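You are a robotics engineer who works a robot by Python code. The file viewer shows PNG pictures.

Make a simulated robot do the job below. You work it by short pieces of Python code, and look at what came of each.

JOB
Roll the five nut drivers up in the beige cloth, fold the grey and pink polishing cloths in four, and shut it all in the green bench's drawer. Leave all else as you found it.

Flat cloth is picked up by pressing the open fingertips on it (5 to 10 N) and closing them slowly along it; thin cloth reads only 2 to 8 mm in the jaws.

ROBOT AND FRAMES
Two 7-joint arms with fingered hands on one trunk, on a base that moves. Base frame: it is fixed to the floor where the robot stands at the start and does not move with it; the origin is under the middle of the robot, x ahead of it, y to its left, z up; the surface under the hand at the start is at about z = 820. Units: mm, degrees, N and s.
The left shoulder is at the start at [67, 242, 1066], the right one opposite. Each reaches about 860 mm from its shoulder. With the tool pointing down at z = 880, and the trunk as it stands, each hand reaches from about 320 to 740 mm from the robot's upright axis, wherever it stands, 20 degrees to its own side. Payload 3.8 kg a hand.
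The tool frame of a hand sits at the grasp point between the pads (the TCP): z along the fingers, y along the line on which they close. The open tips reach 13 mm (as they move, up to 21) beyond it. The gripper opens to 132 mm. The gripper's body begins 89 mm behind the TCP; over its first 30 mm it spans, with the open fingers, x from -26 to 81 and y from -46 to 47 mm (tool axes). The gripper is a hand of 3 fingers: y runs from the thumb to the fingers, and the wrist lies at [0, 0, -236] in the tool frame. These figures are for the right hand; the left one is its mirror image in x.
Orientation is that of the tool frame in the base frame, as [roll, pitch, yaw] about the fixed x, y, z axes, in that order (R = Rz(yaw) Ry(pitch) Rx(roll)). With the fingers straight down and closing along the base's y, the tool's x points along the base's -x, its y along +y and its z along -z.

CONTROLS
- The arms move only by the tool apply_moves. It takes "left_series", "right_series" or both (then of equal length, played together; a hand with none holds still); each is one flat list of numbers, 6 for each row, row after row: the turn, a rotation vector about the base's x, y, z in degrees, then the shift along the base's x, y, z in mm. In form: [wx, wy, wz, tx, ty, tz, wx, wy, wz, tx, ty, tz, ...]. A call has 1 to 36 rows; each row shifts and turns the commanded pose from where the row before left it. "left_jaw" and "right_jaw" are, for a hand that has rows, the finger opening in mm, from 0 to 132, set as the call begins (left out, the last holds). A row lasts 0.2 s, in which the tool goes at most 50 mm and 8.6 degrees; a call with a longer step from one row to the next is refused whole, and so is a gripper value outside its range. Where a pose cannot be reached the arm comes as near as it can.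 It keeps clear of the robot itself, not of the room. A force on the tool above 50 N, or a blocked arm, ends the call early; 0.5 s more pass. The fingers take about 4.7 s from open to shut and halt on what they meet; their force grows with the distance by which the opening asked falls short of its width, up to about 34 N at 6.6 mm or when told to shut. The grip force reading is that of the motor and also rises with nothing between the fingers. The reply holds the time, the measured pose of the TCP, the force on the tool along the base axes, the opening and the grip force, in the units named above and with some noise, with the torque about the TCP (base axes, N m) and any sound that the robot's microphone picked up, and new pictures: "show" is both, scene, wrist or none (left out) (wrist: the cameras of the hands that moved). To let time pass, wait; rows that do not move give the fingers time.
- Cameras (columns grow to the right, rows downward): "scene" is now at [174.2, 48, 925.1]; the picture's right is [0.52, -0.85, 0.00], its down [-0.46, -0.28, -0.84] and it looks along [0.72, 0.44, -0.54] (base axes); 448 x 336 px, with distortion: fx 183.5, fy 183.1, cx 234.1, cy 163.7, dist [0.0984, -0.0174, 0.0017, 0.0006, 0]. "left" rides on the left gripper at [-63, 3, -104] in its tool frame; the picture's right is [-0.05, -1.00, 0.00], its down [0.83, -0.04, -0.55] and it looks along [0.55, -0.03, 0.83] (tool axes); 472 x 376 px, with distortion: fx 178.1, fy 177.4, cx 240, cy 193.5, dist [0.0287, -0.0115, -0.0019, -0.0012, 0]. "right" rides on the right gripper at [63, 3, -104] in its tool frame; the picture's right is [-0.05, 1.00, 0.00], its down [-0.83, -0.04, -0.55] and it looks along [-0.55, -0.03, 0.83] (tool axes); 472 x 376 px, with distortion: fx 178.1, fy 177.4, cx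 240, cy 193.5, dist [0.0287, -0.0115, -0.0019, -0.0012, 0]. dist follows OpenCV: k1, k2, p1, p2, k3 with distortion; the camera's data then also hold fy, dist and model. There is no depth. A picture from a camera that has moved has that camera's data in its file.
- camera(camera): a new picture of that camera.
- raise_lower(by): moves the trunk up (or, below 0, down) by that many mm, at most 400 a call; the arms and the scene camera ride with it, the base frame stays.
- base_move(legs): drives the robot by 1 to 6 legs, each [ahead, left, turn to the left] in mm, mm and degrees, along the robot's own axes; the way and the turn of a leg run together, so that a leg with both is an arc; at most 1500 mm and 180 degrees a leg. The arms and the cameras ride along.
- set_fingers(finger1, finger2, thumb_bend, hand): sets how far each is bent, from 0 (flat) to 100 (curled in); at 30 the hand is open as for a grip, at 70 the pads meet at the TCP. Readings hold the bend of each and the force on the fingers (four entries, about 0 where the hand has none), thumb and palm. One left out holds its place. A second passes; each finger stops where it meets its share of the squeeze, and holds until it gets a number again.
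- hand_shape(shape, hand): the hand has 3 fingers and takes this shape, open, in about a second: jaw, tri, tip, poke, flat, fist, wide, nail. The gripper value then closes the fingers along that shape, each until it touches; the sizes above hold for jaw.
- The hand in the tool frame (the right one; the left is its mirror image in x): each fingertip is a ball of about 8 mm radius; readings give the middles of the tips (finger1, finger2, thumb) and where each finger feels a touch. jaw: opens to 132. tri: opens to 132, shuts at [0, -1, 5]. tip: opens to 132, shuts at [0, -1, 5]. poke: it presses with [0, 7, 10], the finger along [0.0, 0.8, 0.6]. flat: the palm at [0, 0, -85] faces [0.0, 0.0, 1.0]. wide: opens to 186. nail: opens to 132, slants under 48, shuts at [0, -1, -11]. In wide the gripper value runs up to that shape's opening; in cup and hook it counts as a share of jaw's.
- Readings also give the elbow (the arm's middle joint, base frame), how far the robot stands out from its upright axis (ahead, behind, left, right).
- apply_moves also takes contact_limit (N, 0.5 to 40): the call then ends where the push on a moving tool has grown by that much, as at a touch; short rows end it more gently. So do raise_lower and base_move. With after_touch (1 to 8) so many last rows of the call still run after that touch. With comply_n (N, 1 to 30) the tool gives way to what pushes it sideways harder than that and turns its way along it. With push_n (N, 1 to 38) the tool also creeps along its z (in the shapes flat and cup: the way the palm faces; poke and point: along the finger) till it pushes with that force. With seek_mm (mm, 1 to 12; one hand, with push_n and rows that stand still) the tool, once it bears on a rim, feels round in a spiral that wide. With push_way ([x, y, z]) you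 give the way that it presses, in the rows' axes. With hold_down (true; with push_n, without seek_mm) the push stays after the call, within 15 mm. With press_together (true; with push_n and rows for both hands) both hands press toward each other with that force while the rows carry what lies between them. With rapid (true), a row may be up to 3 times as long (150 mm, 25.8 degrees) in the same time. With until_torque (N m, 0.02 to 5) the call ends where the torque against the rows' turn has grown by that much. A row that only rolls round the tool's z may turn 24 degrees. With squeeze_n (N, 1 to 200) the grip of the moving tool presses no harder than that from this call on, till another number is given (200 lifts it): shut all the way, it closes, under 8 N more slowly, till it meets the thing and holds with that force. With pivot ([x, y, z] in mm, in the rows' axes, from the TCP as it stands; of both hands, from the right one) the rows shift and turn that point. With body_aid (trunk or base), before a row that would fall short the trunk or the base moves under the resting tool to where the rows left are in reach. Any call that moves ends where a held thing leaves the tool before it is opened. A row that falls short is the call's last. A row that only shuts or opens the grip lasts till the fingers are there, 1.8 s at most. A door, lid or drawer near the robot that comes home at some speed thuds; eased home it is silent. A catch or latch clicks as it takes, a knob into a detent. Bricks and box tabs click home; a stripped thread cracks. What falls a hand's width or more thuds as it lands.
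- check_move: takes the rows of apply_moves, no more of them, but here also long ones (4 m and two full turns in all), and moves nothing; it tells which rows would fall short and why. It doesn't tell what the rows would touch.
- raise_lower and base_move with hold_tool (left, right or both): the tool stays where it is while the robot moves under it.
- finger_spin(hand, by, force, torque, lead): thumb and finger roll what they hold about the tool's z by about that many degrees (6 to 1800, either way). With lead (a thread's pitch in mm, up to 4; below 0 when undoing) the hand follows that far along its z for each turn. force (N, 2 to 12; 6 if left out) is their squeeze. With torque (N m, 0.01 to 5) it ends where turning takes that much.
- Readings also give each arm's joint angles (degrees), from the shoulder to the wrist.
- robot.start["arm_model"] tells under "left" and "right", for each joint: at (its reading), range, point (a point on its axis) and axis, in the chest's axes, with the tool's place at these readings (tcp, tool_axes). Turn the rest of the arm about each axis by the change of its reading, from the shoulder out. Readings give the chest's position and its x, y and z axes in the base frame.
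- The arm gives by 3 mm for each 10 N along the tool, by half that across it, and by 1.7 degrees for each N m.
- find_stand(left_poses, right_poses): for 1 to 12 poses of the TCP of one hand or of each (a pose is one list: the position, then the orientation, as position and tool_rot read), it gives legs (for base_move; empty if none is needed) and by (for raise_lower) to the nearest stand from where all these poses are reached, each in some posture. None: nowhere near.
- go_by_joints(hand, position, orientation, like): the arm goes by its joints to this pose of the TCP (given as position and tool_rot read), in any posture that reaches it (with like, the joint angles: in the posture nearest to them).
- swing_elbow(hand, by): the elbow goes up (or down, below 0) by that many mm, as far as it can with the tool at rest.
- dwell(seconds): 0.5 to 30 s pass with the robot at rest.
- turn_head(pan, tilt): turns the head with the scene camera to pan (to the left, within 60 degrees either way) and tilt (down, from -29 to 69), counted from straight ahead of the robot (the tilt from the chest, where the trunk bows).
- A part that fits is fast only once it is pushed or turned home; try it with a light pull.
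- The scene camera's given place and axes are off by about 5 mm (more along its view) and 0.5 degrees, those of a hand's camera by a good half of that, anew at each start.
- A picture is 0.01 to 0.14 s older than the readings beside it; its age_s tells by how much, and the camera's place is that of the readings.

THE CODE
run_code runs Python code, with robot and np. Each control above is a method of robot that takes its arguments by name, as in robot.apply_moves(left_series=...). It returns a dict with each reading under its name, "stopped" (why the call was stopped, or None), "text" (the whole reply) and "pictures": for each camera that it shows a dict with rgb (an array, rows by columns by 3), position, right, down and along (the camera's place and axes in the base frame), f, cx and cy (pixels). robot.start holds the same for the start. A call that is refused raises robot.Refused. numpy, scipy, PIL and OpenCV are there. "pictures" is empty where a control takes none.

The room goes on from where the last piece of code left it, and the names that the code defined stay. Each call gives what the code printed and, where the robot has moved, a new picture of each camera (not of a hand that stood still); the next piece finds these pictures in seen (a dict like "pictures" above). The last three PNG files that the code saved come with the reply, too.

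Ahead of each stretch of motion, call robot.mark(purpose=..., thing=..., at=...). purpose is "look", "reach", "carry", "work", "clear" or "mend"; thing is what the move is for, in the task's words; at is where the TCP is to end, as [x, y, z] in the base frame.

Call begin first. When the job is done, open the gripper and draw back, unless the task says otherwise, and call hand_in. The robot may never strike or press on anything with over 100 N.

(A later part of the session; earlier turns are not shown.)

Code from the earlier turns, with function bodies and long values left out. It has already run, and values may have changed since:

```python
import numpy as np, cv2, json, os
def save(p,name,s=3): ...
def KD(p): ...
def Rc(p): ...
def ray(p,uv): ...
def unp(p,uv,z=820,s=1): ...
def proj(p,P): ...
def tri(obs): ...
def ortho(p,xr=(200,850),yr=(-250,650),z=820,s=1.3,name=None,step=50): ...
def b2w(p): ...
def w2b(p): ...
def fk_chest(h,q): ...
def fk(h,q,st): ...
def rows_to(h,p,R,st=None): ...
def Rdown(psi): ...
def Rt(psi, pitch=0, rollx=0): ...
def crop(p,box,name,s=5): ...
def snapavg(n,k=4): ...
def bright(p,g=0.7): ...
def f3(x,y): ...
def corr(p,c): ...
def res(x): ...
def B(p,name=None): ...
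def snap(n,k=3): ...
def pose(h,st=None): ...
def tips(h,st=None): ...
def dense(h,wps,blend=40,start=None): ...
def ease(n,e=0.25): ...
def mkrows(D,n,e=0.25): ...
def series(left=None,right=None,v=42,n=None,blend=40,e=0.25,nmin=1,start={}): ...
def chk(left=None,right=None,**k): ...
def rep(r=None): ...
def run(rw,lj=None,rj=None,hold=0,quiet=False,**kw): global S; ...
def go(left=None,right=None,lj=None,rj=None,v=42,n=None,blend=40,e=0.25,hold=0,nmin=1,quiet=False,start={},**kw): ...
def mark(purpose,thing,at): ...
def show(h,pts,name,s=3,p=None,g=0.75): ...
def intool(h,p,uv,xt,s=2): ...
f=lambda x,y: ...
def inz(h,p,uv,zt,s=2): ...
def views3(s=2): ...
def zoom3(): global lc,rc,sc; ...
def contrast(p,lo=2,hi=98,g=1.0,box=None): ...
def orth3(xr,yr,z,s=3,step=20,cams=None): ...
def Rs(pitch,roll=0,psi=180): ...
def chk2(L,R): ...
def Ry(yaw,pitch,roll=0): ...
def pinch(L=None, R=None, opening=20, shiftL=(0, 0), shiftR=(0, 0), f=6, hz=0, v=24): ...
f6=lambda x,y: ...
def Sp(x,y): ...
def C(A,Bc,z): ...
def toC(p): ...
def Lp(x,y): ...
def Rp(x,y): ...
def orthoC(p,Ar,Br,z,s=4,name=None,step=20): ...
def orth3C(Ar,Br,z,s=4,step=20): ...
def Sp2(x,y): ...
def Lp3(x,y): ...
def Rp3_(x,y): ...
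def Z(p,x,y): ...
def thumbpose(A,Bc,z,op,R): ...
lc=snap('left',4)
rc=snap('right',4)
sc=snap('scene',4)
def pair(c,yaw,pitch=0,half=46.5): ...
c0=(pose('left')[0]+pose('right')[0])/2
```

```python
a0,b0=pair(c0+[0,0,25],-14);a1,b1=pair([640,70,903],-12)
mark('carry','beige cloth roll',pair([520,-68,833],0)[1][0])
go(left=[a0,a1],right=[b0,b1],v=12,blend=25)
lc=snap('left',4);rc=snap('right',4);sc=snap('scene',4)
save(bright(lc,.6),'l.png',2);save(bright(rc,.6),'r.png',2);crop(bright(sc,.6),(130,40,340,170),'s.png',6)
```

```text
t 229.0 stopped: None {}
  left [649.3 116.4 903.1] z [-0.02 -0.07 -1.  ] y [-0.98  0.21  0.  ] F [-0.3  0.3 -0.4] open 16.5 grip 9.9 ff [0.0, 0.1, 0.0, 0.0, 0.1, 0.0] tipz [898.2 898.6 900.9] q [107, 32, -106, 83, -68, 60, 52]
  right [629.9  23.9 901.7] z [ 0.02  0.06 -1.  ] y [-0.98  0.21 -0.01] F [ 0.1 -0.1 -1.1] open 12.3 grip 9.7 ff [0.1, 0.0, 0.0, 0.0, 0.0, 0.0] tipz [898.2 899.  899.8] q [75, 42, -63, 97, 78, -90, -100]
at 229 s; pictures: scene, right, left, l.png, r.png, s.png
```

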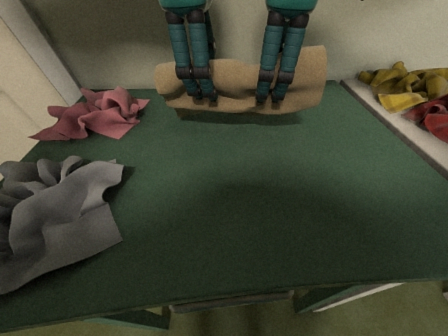

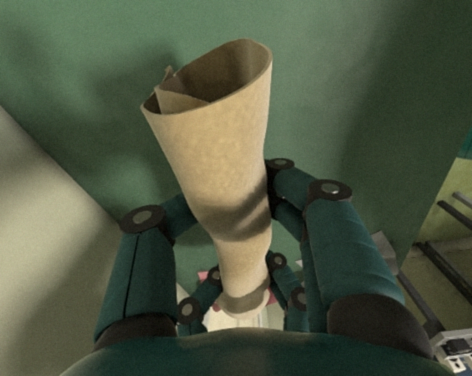

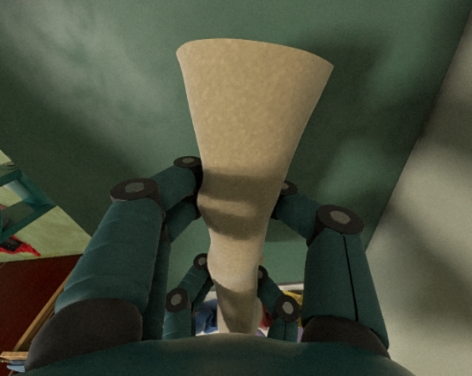

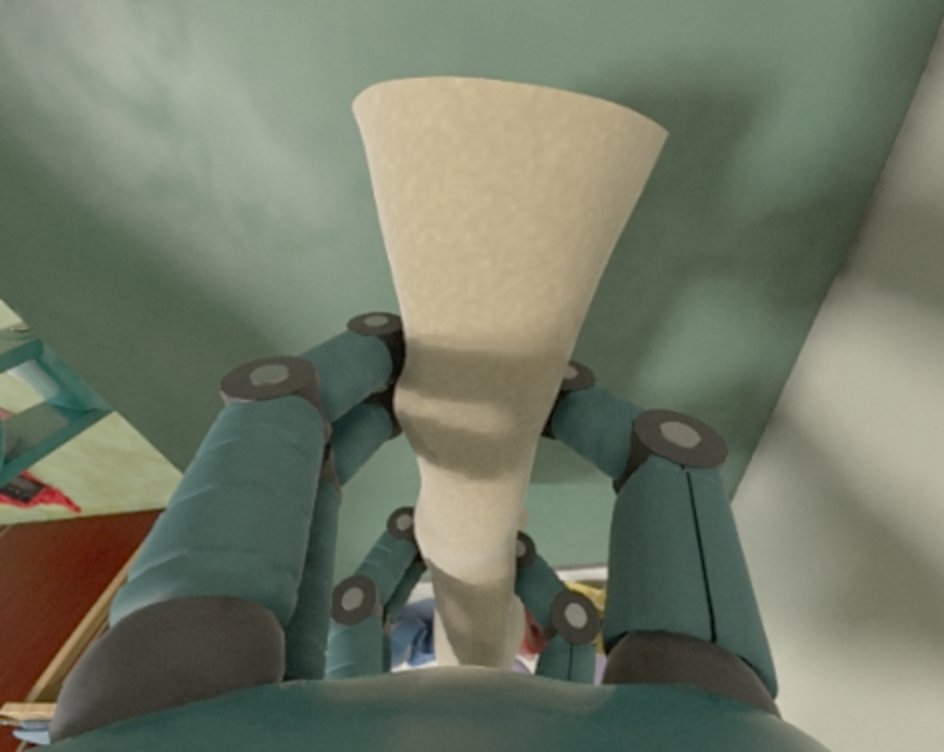

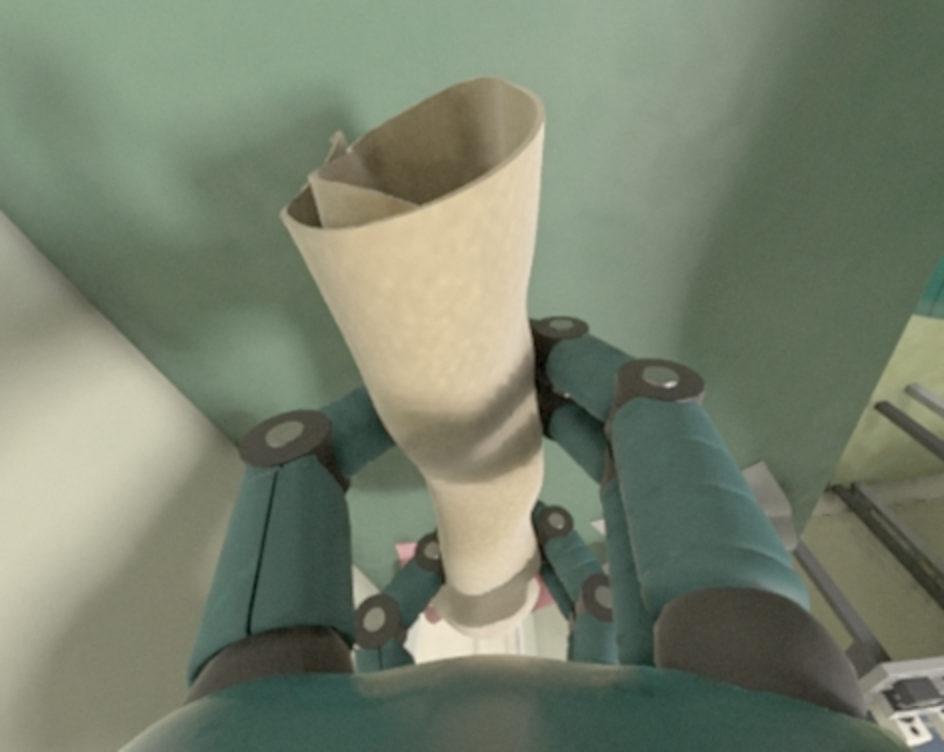

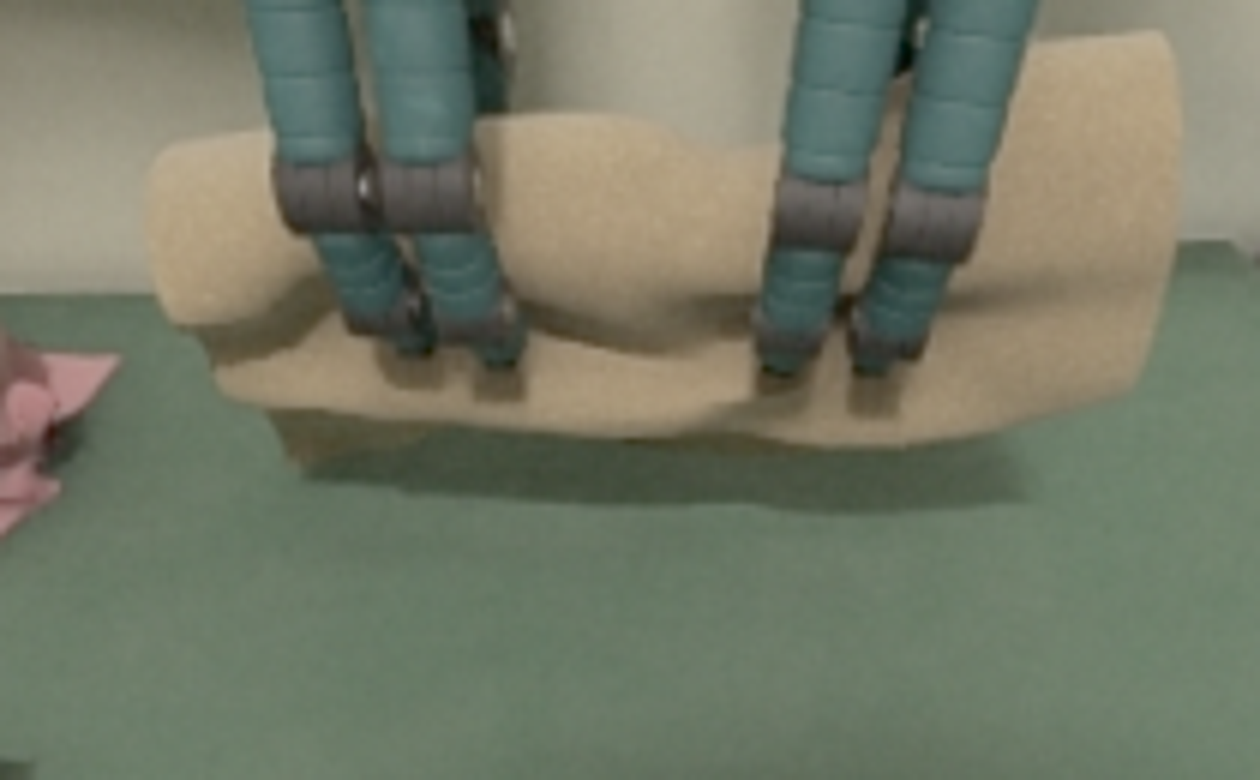

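```python
rc=snap('right',8);sc=snap('scene',8)
crop(bright(rc,.55),(120,25,290,135),'r.png',7);crop(bright(sc,.5),(145,85,335,135),'s.png',7)
print(unp(sc,(130+300/6,40+470/6),819))
```

```text
[[698.76 181.59 819.  ]]
at 229 s; pictures: r.png, s.png
```

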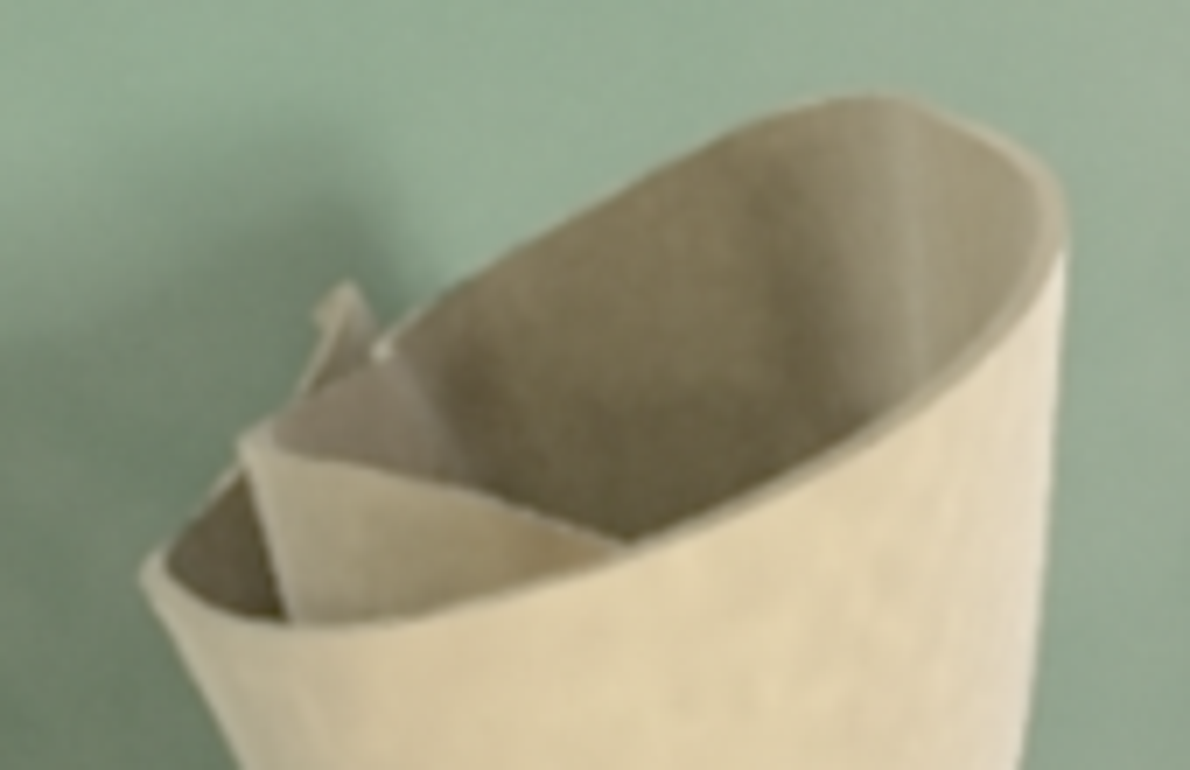

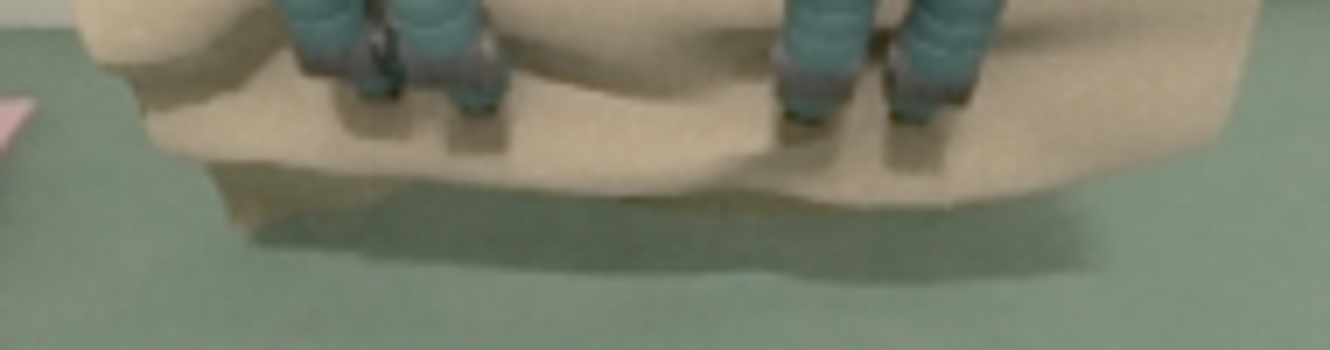

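```python
P=[pair([540,-10,912],-6),pair([442,-68,910],0),pair([470,-68,882],0),pair([525,-68,850],0)]
Lw=[p[0] for p in P];Rw=[p[1] for p in P]
print(chk(Lw,Rw,v=22,blend=25))
mark('carry','beige cloth roll',P[-1][1][0])
go(left=Lw,right=Rw,v=22,blend=25)
lc=snap('left',4);rc=snap('right',4);sc=snap('scene',4)
save(bright(lc,.6),'l.png',2);save(bright(rc,.6),'r.png',2);crop(bright(sc,.6),(230,60,448,240),'s.png',5)
```

```text
every row is in reach
t 233.7 stopped: None {}
  left [526.  -20.8 851.7] z [-0.01 -0.07 -1.  ] y [-1.    0.    0.01] F [-1.3  2.3  0.1] open 15.2 grip 9.8 ff [0.0, 0.1, 0.0, 0.0, 0.1, 0.1] tipz [847.  846.3 849.1] q [111, 10, -108, 87, -74, 51, 91]
  right [ 525.7 -114.2  849.1] z [ 0.    0.07 -1.  ] y [-1.  0. -0.] F [ 0.2 -2.1 -0.3] open 9.8 grip 10.0 ff [0.0, 0.0, 0.0, 0.0, 0.1, 0.0] tipz [844.2 846.  847.2] q [56, 68, -61, 123, 75, -80, -114]
at 234 s; pictures: scene, right, left, l.png, r.png, s.png
```

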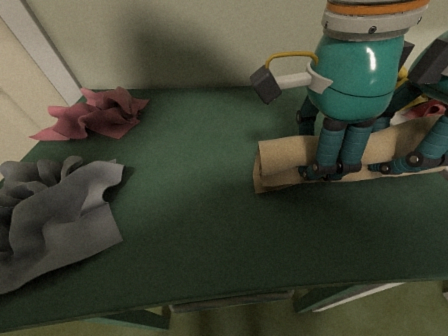

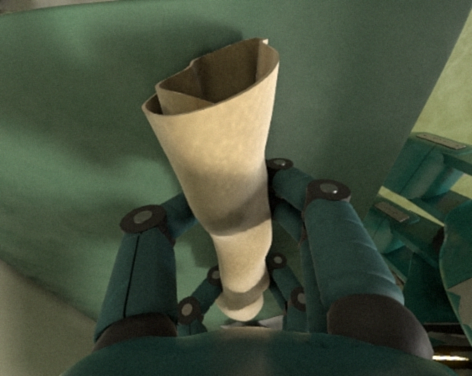

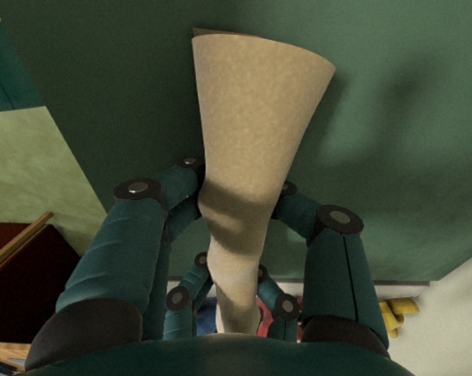

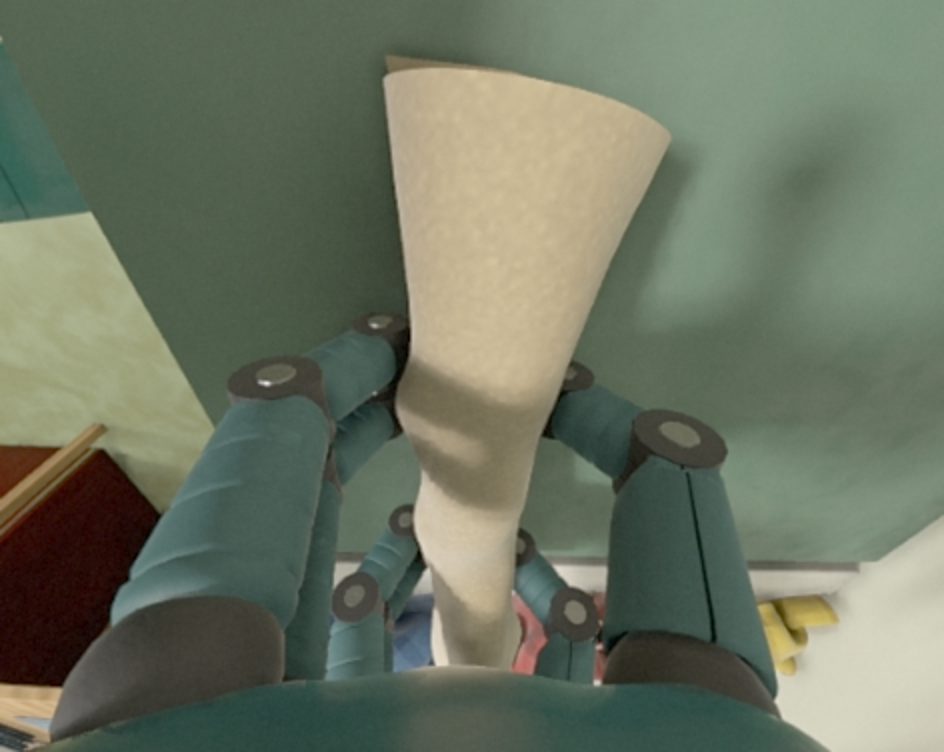

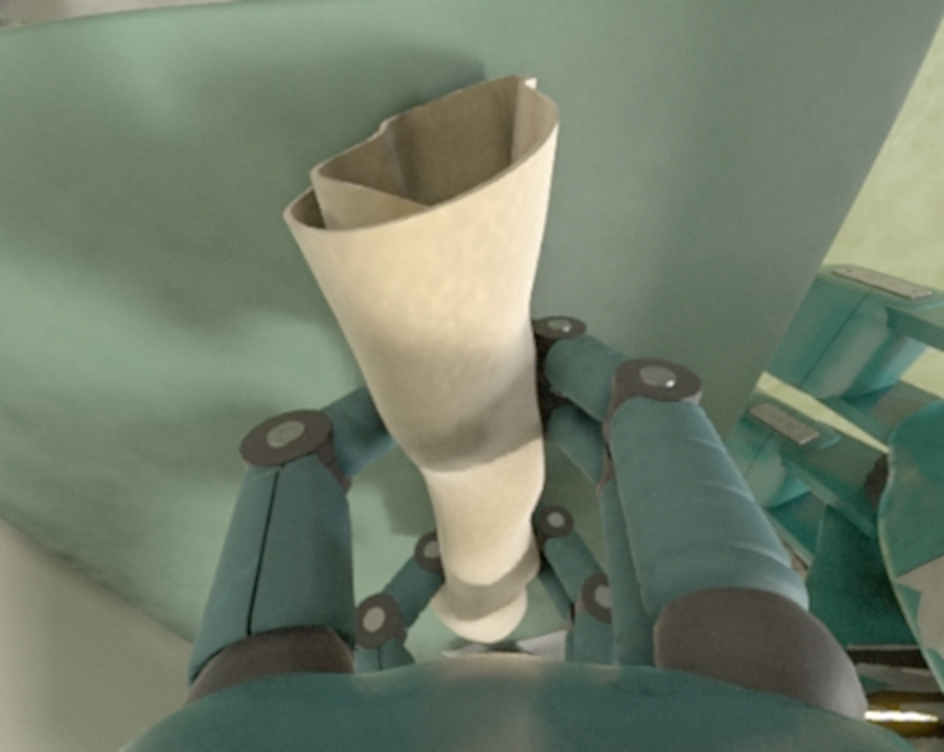

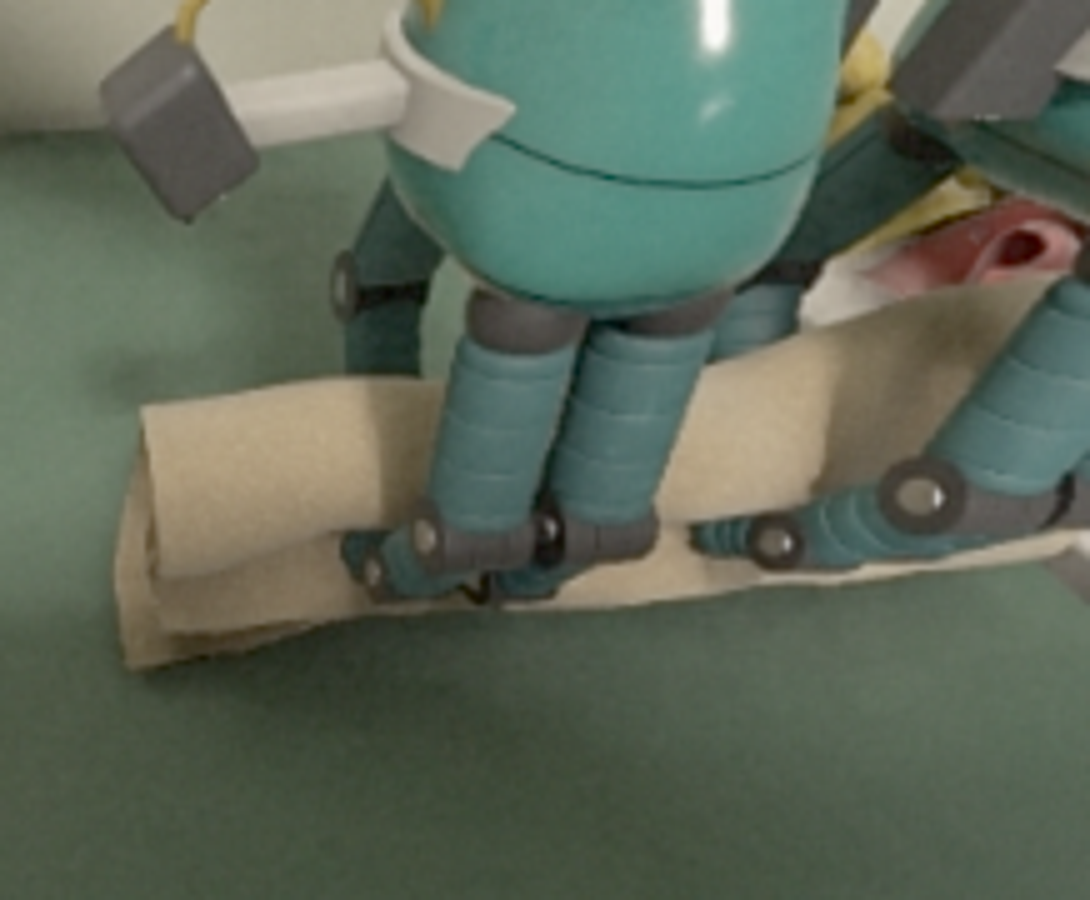

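```python
P=[pair([541,-68,834],0,half=47.5)]
go(left=[p[0] for p in P],right=[p[1] for p in P],v=5,contact_limit=3)
lc=snap('left',4);rc=snap('right',4);sc=snap('scene',4)
save(bright(lc,.6),'l.png',2);save(bright(rc,.6),'r.png',2);crop(bright(sc,.6),(230,60,448,240),'s.png',5)
```

```text
t 234.8 stopped: stopped in row 3 (left hand): the force on the tool changed by as much as was asked; the commanded pose now lies on the row's line, as far along as the tool got {}
  left [527.  -21.  850.8] z [-0.01 -0.07 -1.  ] y [-1.    0.    0.01] F [-0.9  0.5  0.7] open 14.0 grip 10.0 ff [0.1, 0.1, 0.0, 0.1, 0.0, 0.0] tipz [846.4 846.7 848.5] q [111, 10, -108, 86, -74, 51, 91]
  right [ 526.8 -114.4  849.2] z [ 0.    0.07 -1.  ] y [-1.  0. -0.] F [ 0.2 -0.1 -0.8] open 9.8 grip 10.3 ff [0.1, 0.0, 0.0, 0.1, 0.0, 0.1] tipz [844.3 846.  847.3] q [56, 68, -61, 123, 75, -80, -114]
at 235 s; pictures: scene, l.png, r.png, s.png
```

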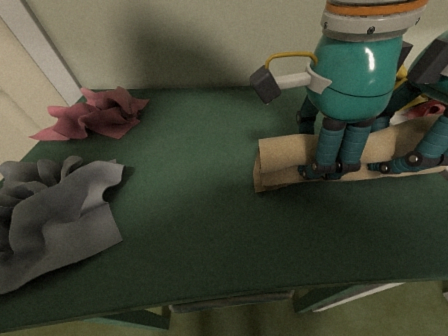

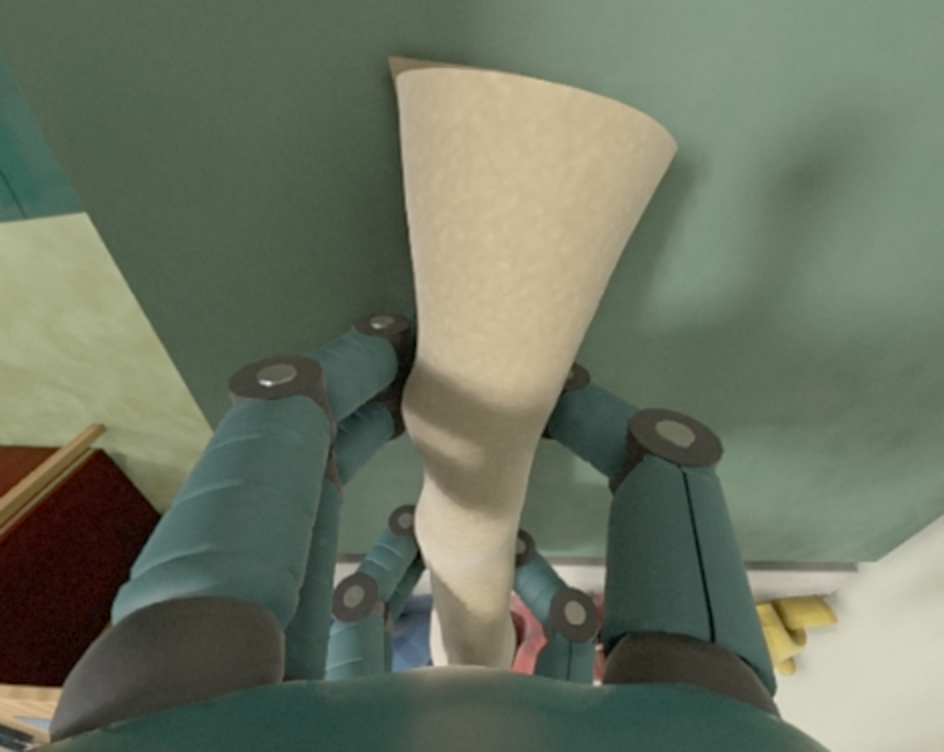

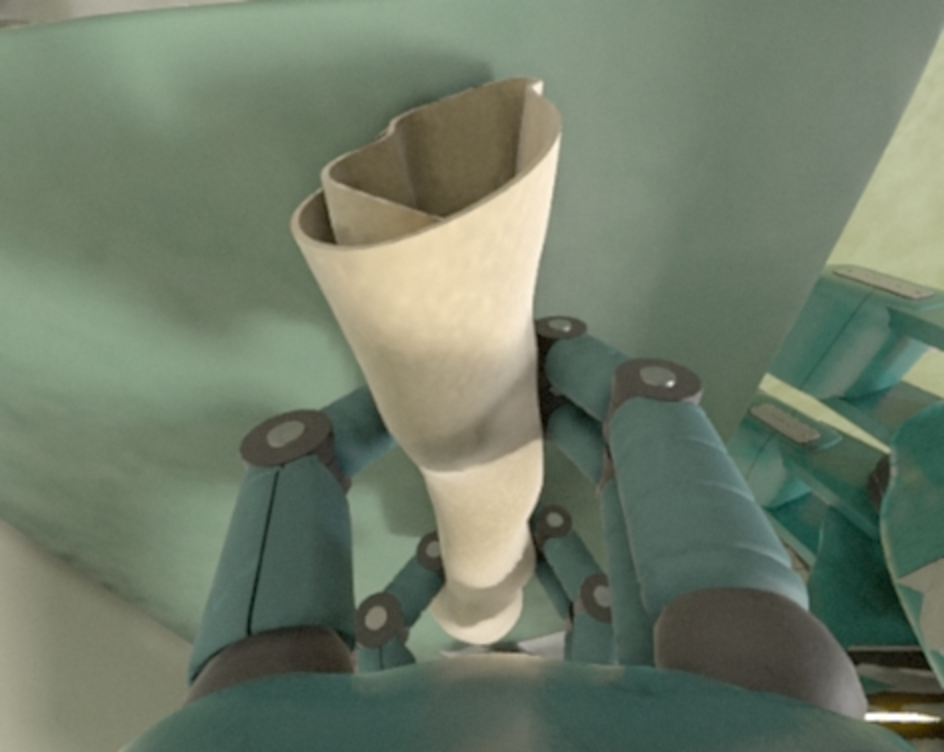

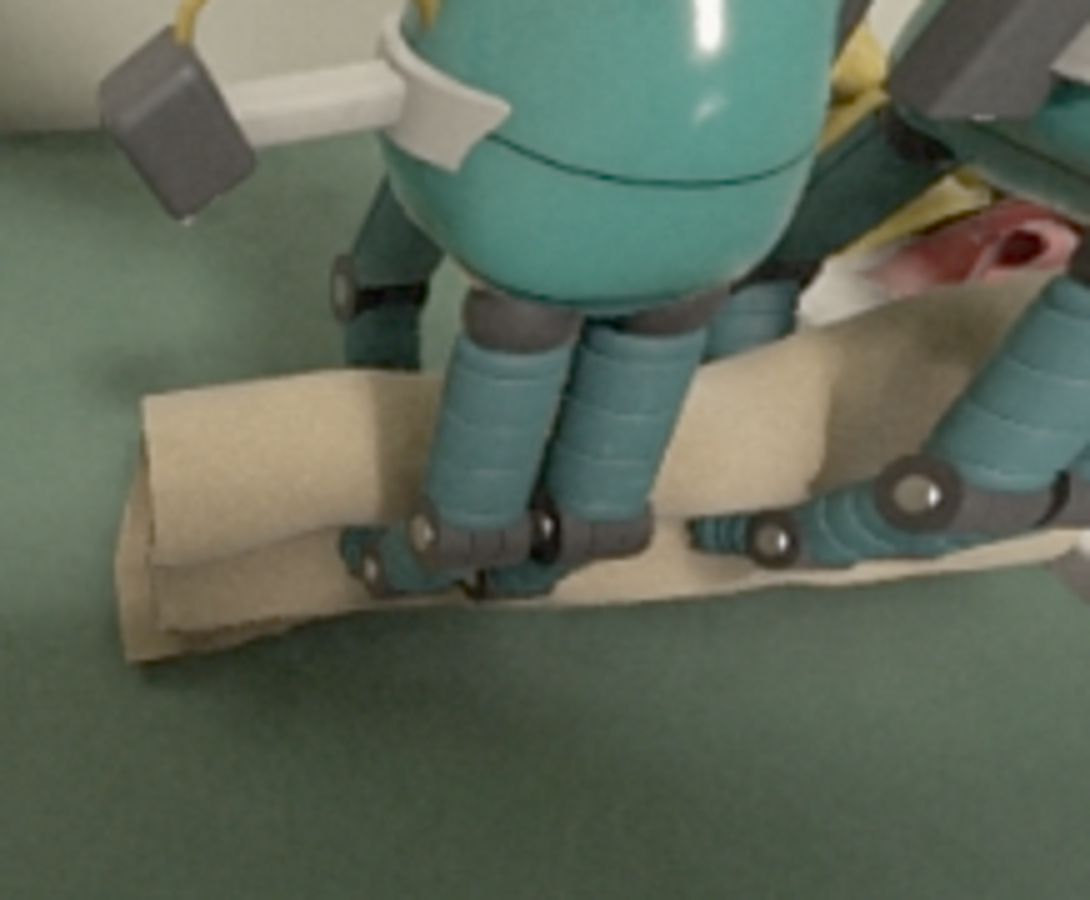

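```python
run({h:np.zeros((4,6)) for h in('left','right')},push_n=2.5)
lc=snap('left',4);rc=snap('right',4);sc=snap('scene',4)
save(bright(rc,.6),'r.png',2);crop(bright(sc,.6),(230,60,448,240),'s.png',5)
```

```text
t 236.6 stopped: None {}
  left [526.9 -21.  850.4] z [ 0.   -0.07 -1.  ] y [-1.  0. -0.] F [-0.9  0.9  1.8] open 14.0 grip 10.2 ff [0.0, 0.3, 0.0, 0.1, 0.1, 0.0] tipz [846.  846.2 848.3] q [111, 10, -108, 87, -74, 51, 91]
  right [ 526.9 -114.1  846.6] z [ 0.    0.07 -1.  ] y [-1. -0. -0.] F [ 0.2 -1.3  1.5] open 9.8 grip 9.6 ff [0.0, 0.0, 0.1, 0.0, 0.1, 0.0] tipz [841.7 843.5 844.7] q [55, 68, -61, 123, 75, -80, -114]
at 237 s; pictures: scene, r.png, s.png
```

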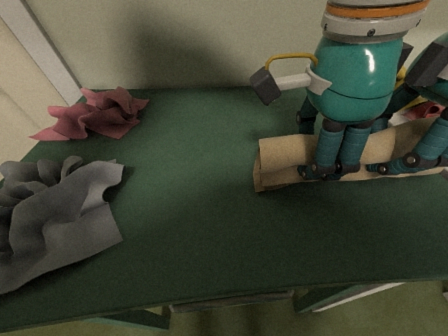

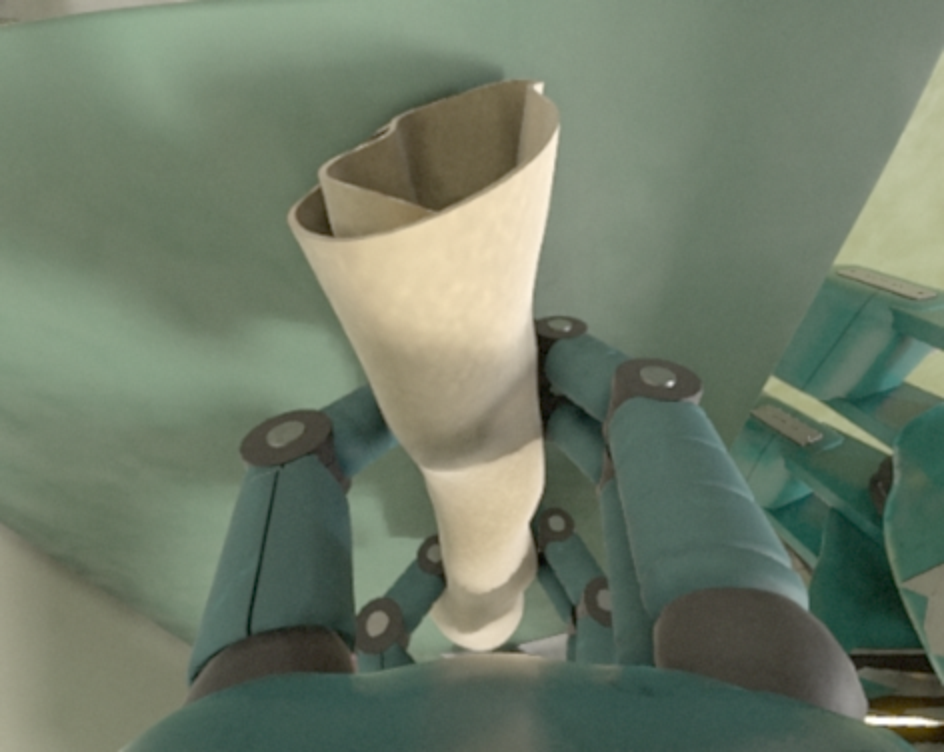

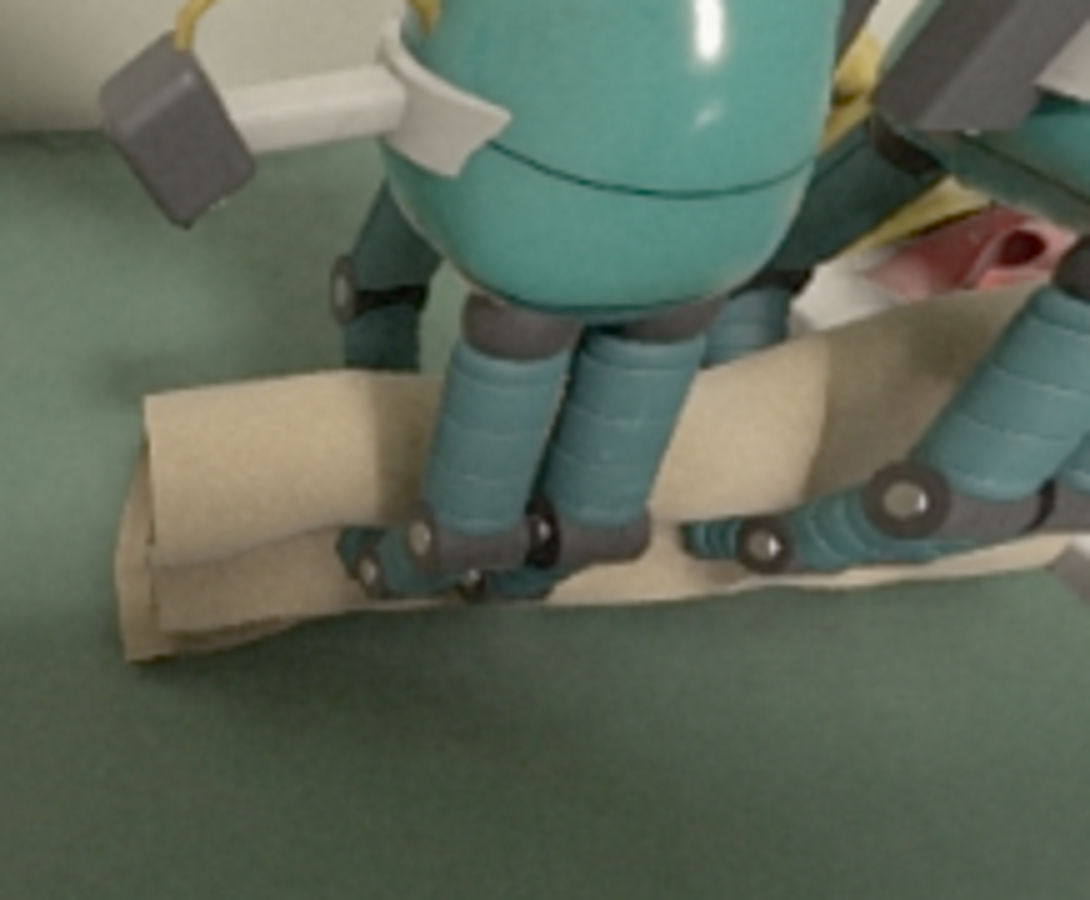

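```python
mark('clear','beige cloth roll',pose('right')[0]+[0,0,3])
pl,pr=pose('left')[0],pose('right')[0]
rw={h:np.r_[[np.r_[0,0,0,b2w([0,s*0.5,1.5])]]*2,np.zeros((10,6))] for h,s in(('left',1),('right',-1))}
run(rw,lj=80,rj=80)
lc=snap('left',4);rc=snap('right',4);sc=snap('scene',4)
save(bright(lc,.6),'l.png',2);save(bright(rc,.6),'r.png',2);crop(bright(sc,.6),(230,60,448,240),'s.png',5)
```

```text
t 239.6 stopped: None {}
  left [526.5 -21.1 852.2] z [ 0.   -0.07 -1.  ] y [-1. -0. -0.] F [0. 0. 0.] open 78.5 grip 0.1 ff [0.0, 0.0, 0.0, 0.0, 0.0, 0.0] tipz [845.8 847.5 848.3] q [112, 10, -108, 87, -74, 51, 92]
  right [ 526.9 -115.1  848.4] z [ 0.    0.07 -1.  ] y [-1. -0. -0.] F [-0.   0.2 -0.2] open 80.0 grip 0.0 ff [0.1, 0.1, 0.0, 0.1, 0.0, 0.0] tipz [841.8 844.  844.4] q [55, 68, -61, 123, 75, -80, -114]
at 241 s; pictures: scene, right, left, l.png, r.png, s.png
```

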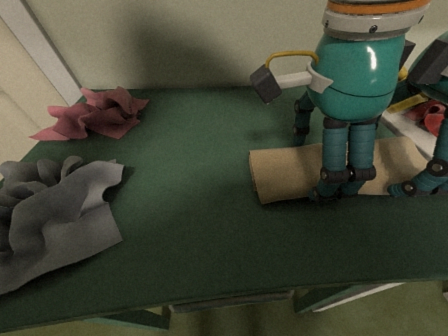

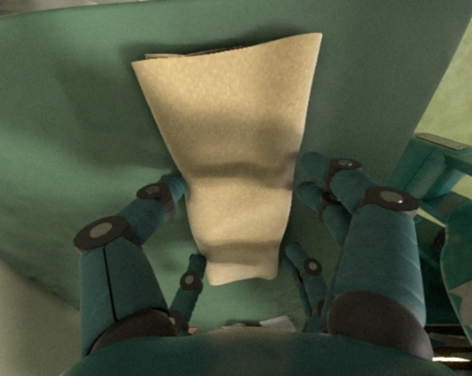

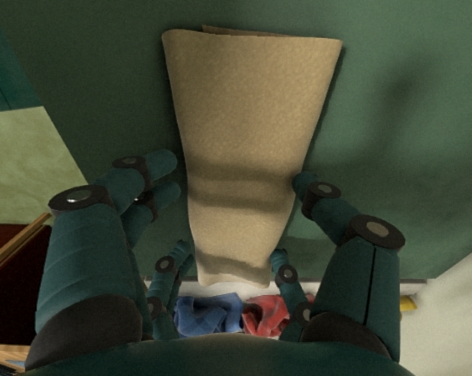

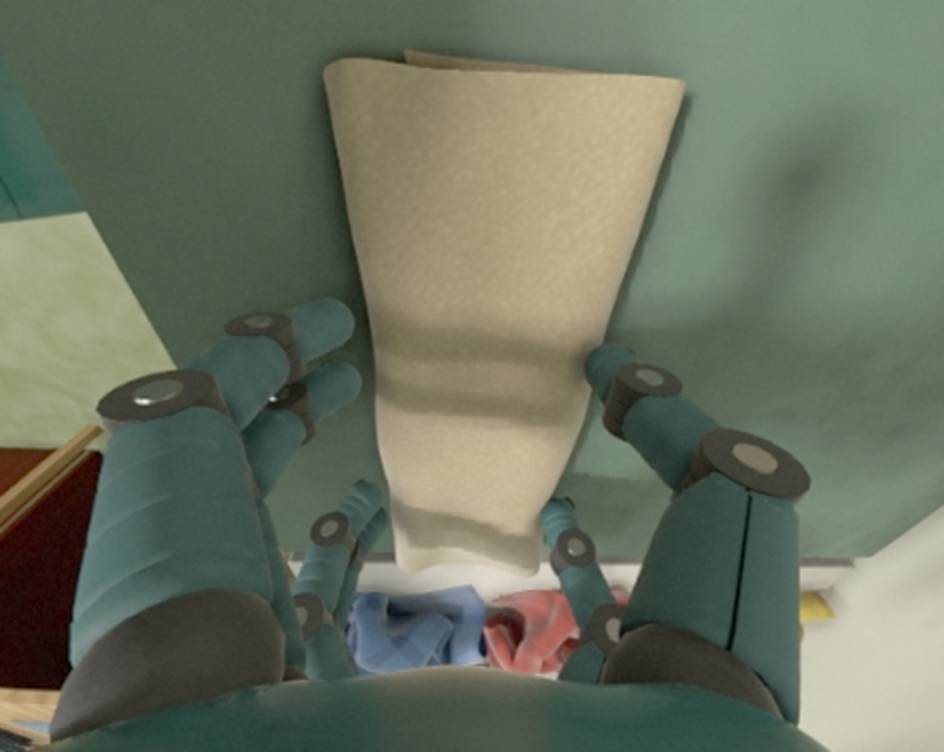

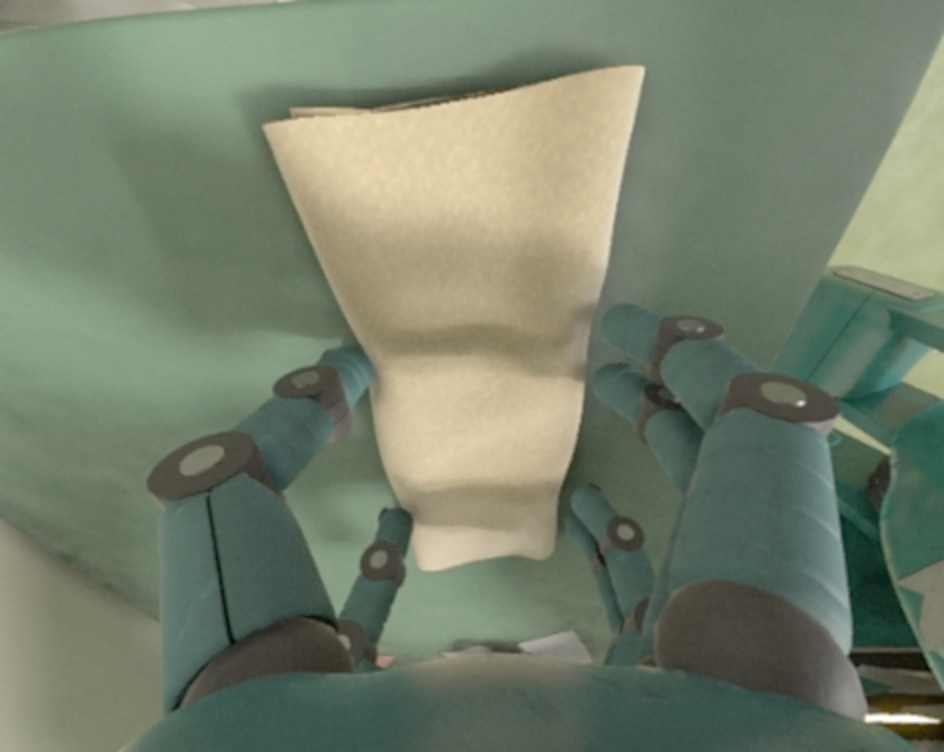

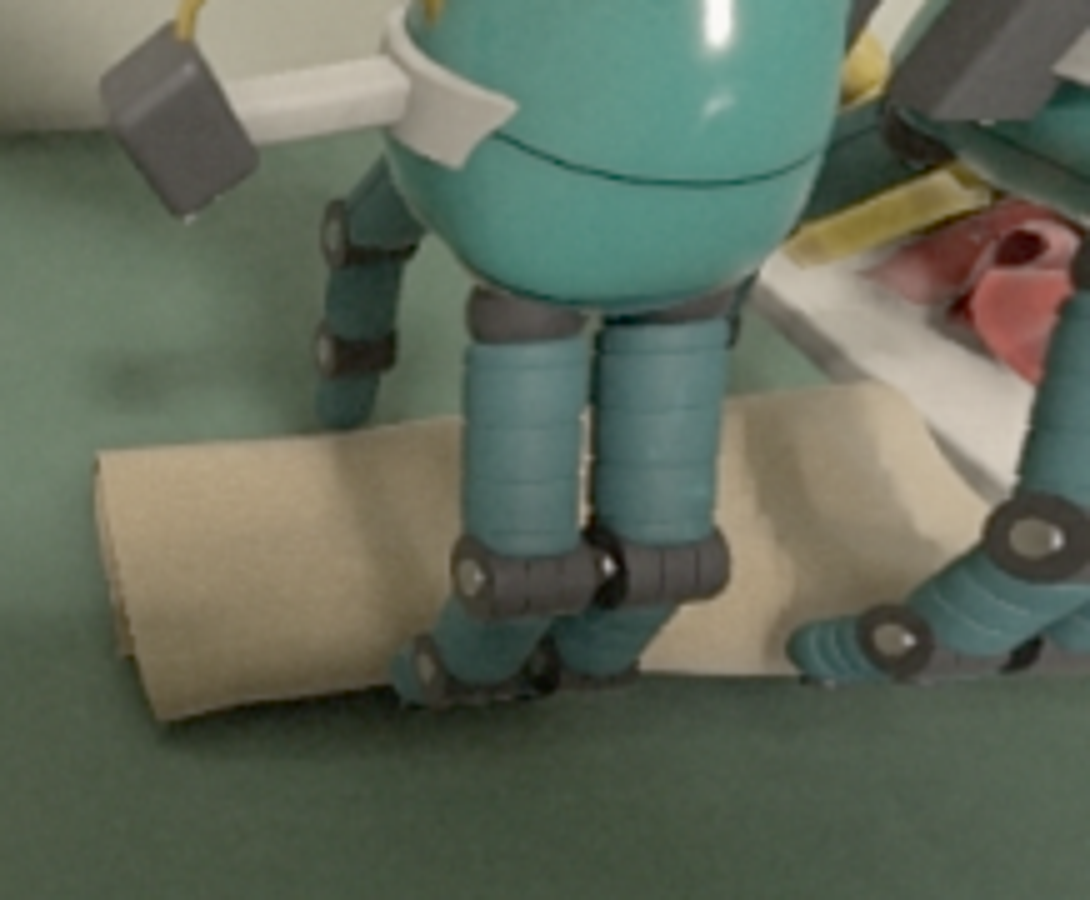

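```python
mark('reach','grey polishing cloth',[520,250,960])
Lw=[[529,-19,900],([525,60,950],Ry(0,0,0)),([520,250,975],Ry(0,0,0))];Rw=[[530,-116,897],([530,-105,935],Ry(0,0,0)),([520,0,960],Ry(0,0,0))]
print(chk(Lw,Rw,v=36,blend=30))
go(left=[[528,-20.5,862]],right=[[529,-115.5,858]],lj=92,rj=92,n=2,quiet=True)
go(left=Lw,right=Rw,v=36,blend=30)
lc=snap('left',4);rc=snap('right',4);sc=snap('scene',4)
save(bright(lc,.6),'l.png',3);save(bright(rc,.6),'r.png',2);save(bright(sc,.6),'s.png',3)
```

```text
every row is in reach
t 244.2 stopped: None {}
  left [520.1 249.1 975.3] z [-0.  0. -1.] y [-1.  0.  0.] F [-0.5 -0.   0. ] open 89.4 grip 0.1 ff [0.0, 0.0, 0.0, 0.1, 0.0, 0.1] tipz [969.2 970.5 970.6] q [121, 61, -112, 125, -74, 60, 78]
  right [520.1   0.1 960.4] z [ 0.  0. -1.] y [-1.  0.  0.] F [-0.1  0.2 -0.2] open 86.8 grip 0.0 ff [0.0, 0.1, 0.0, 0.1, 0.1, 0.0] tipz [955.1 955.7 956.4] q [76, 50, -59, 123, 87, -98, -93]
at 244 s; pictures: scene, right, left, l.png, r.png, s.png
```

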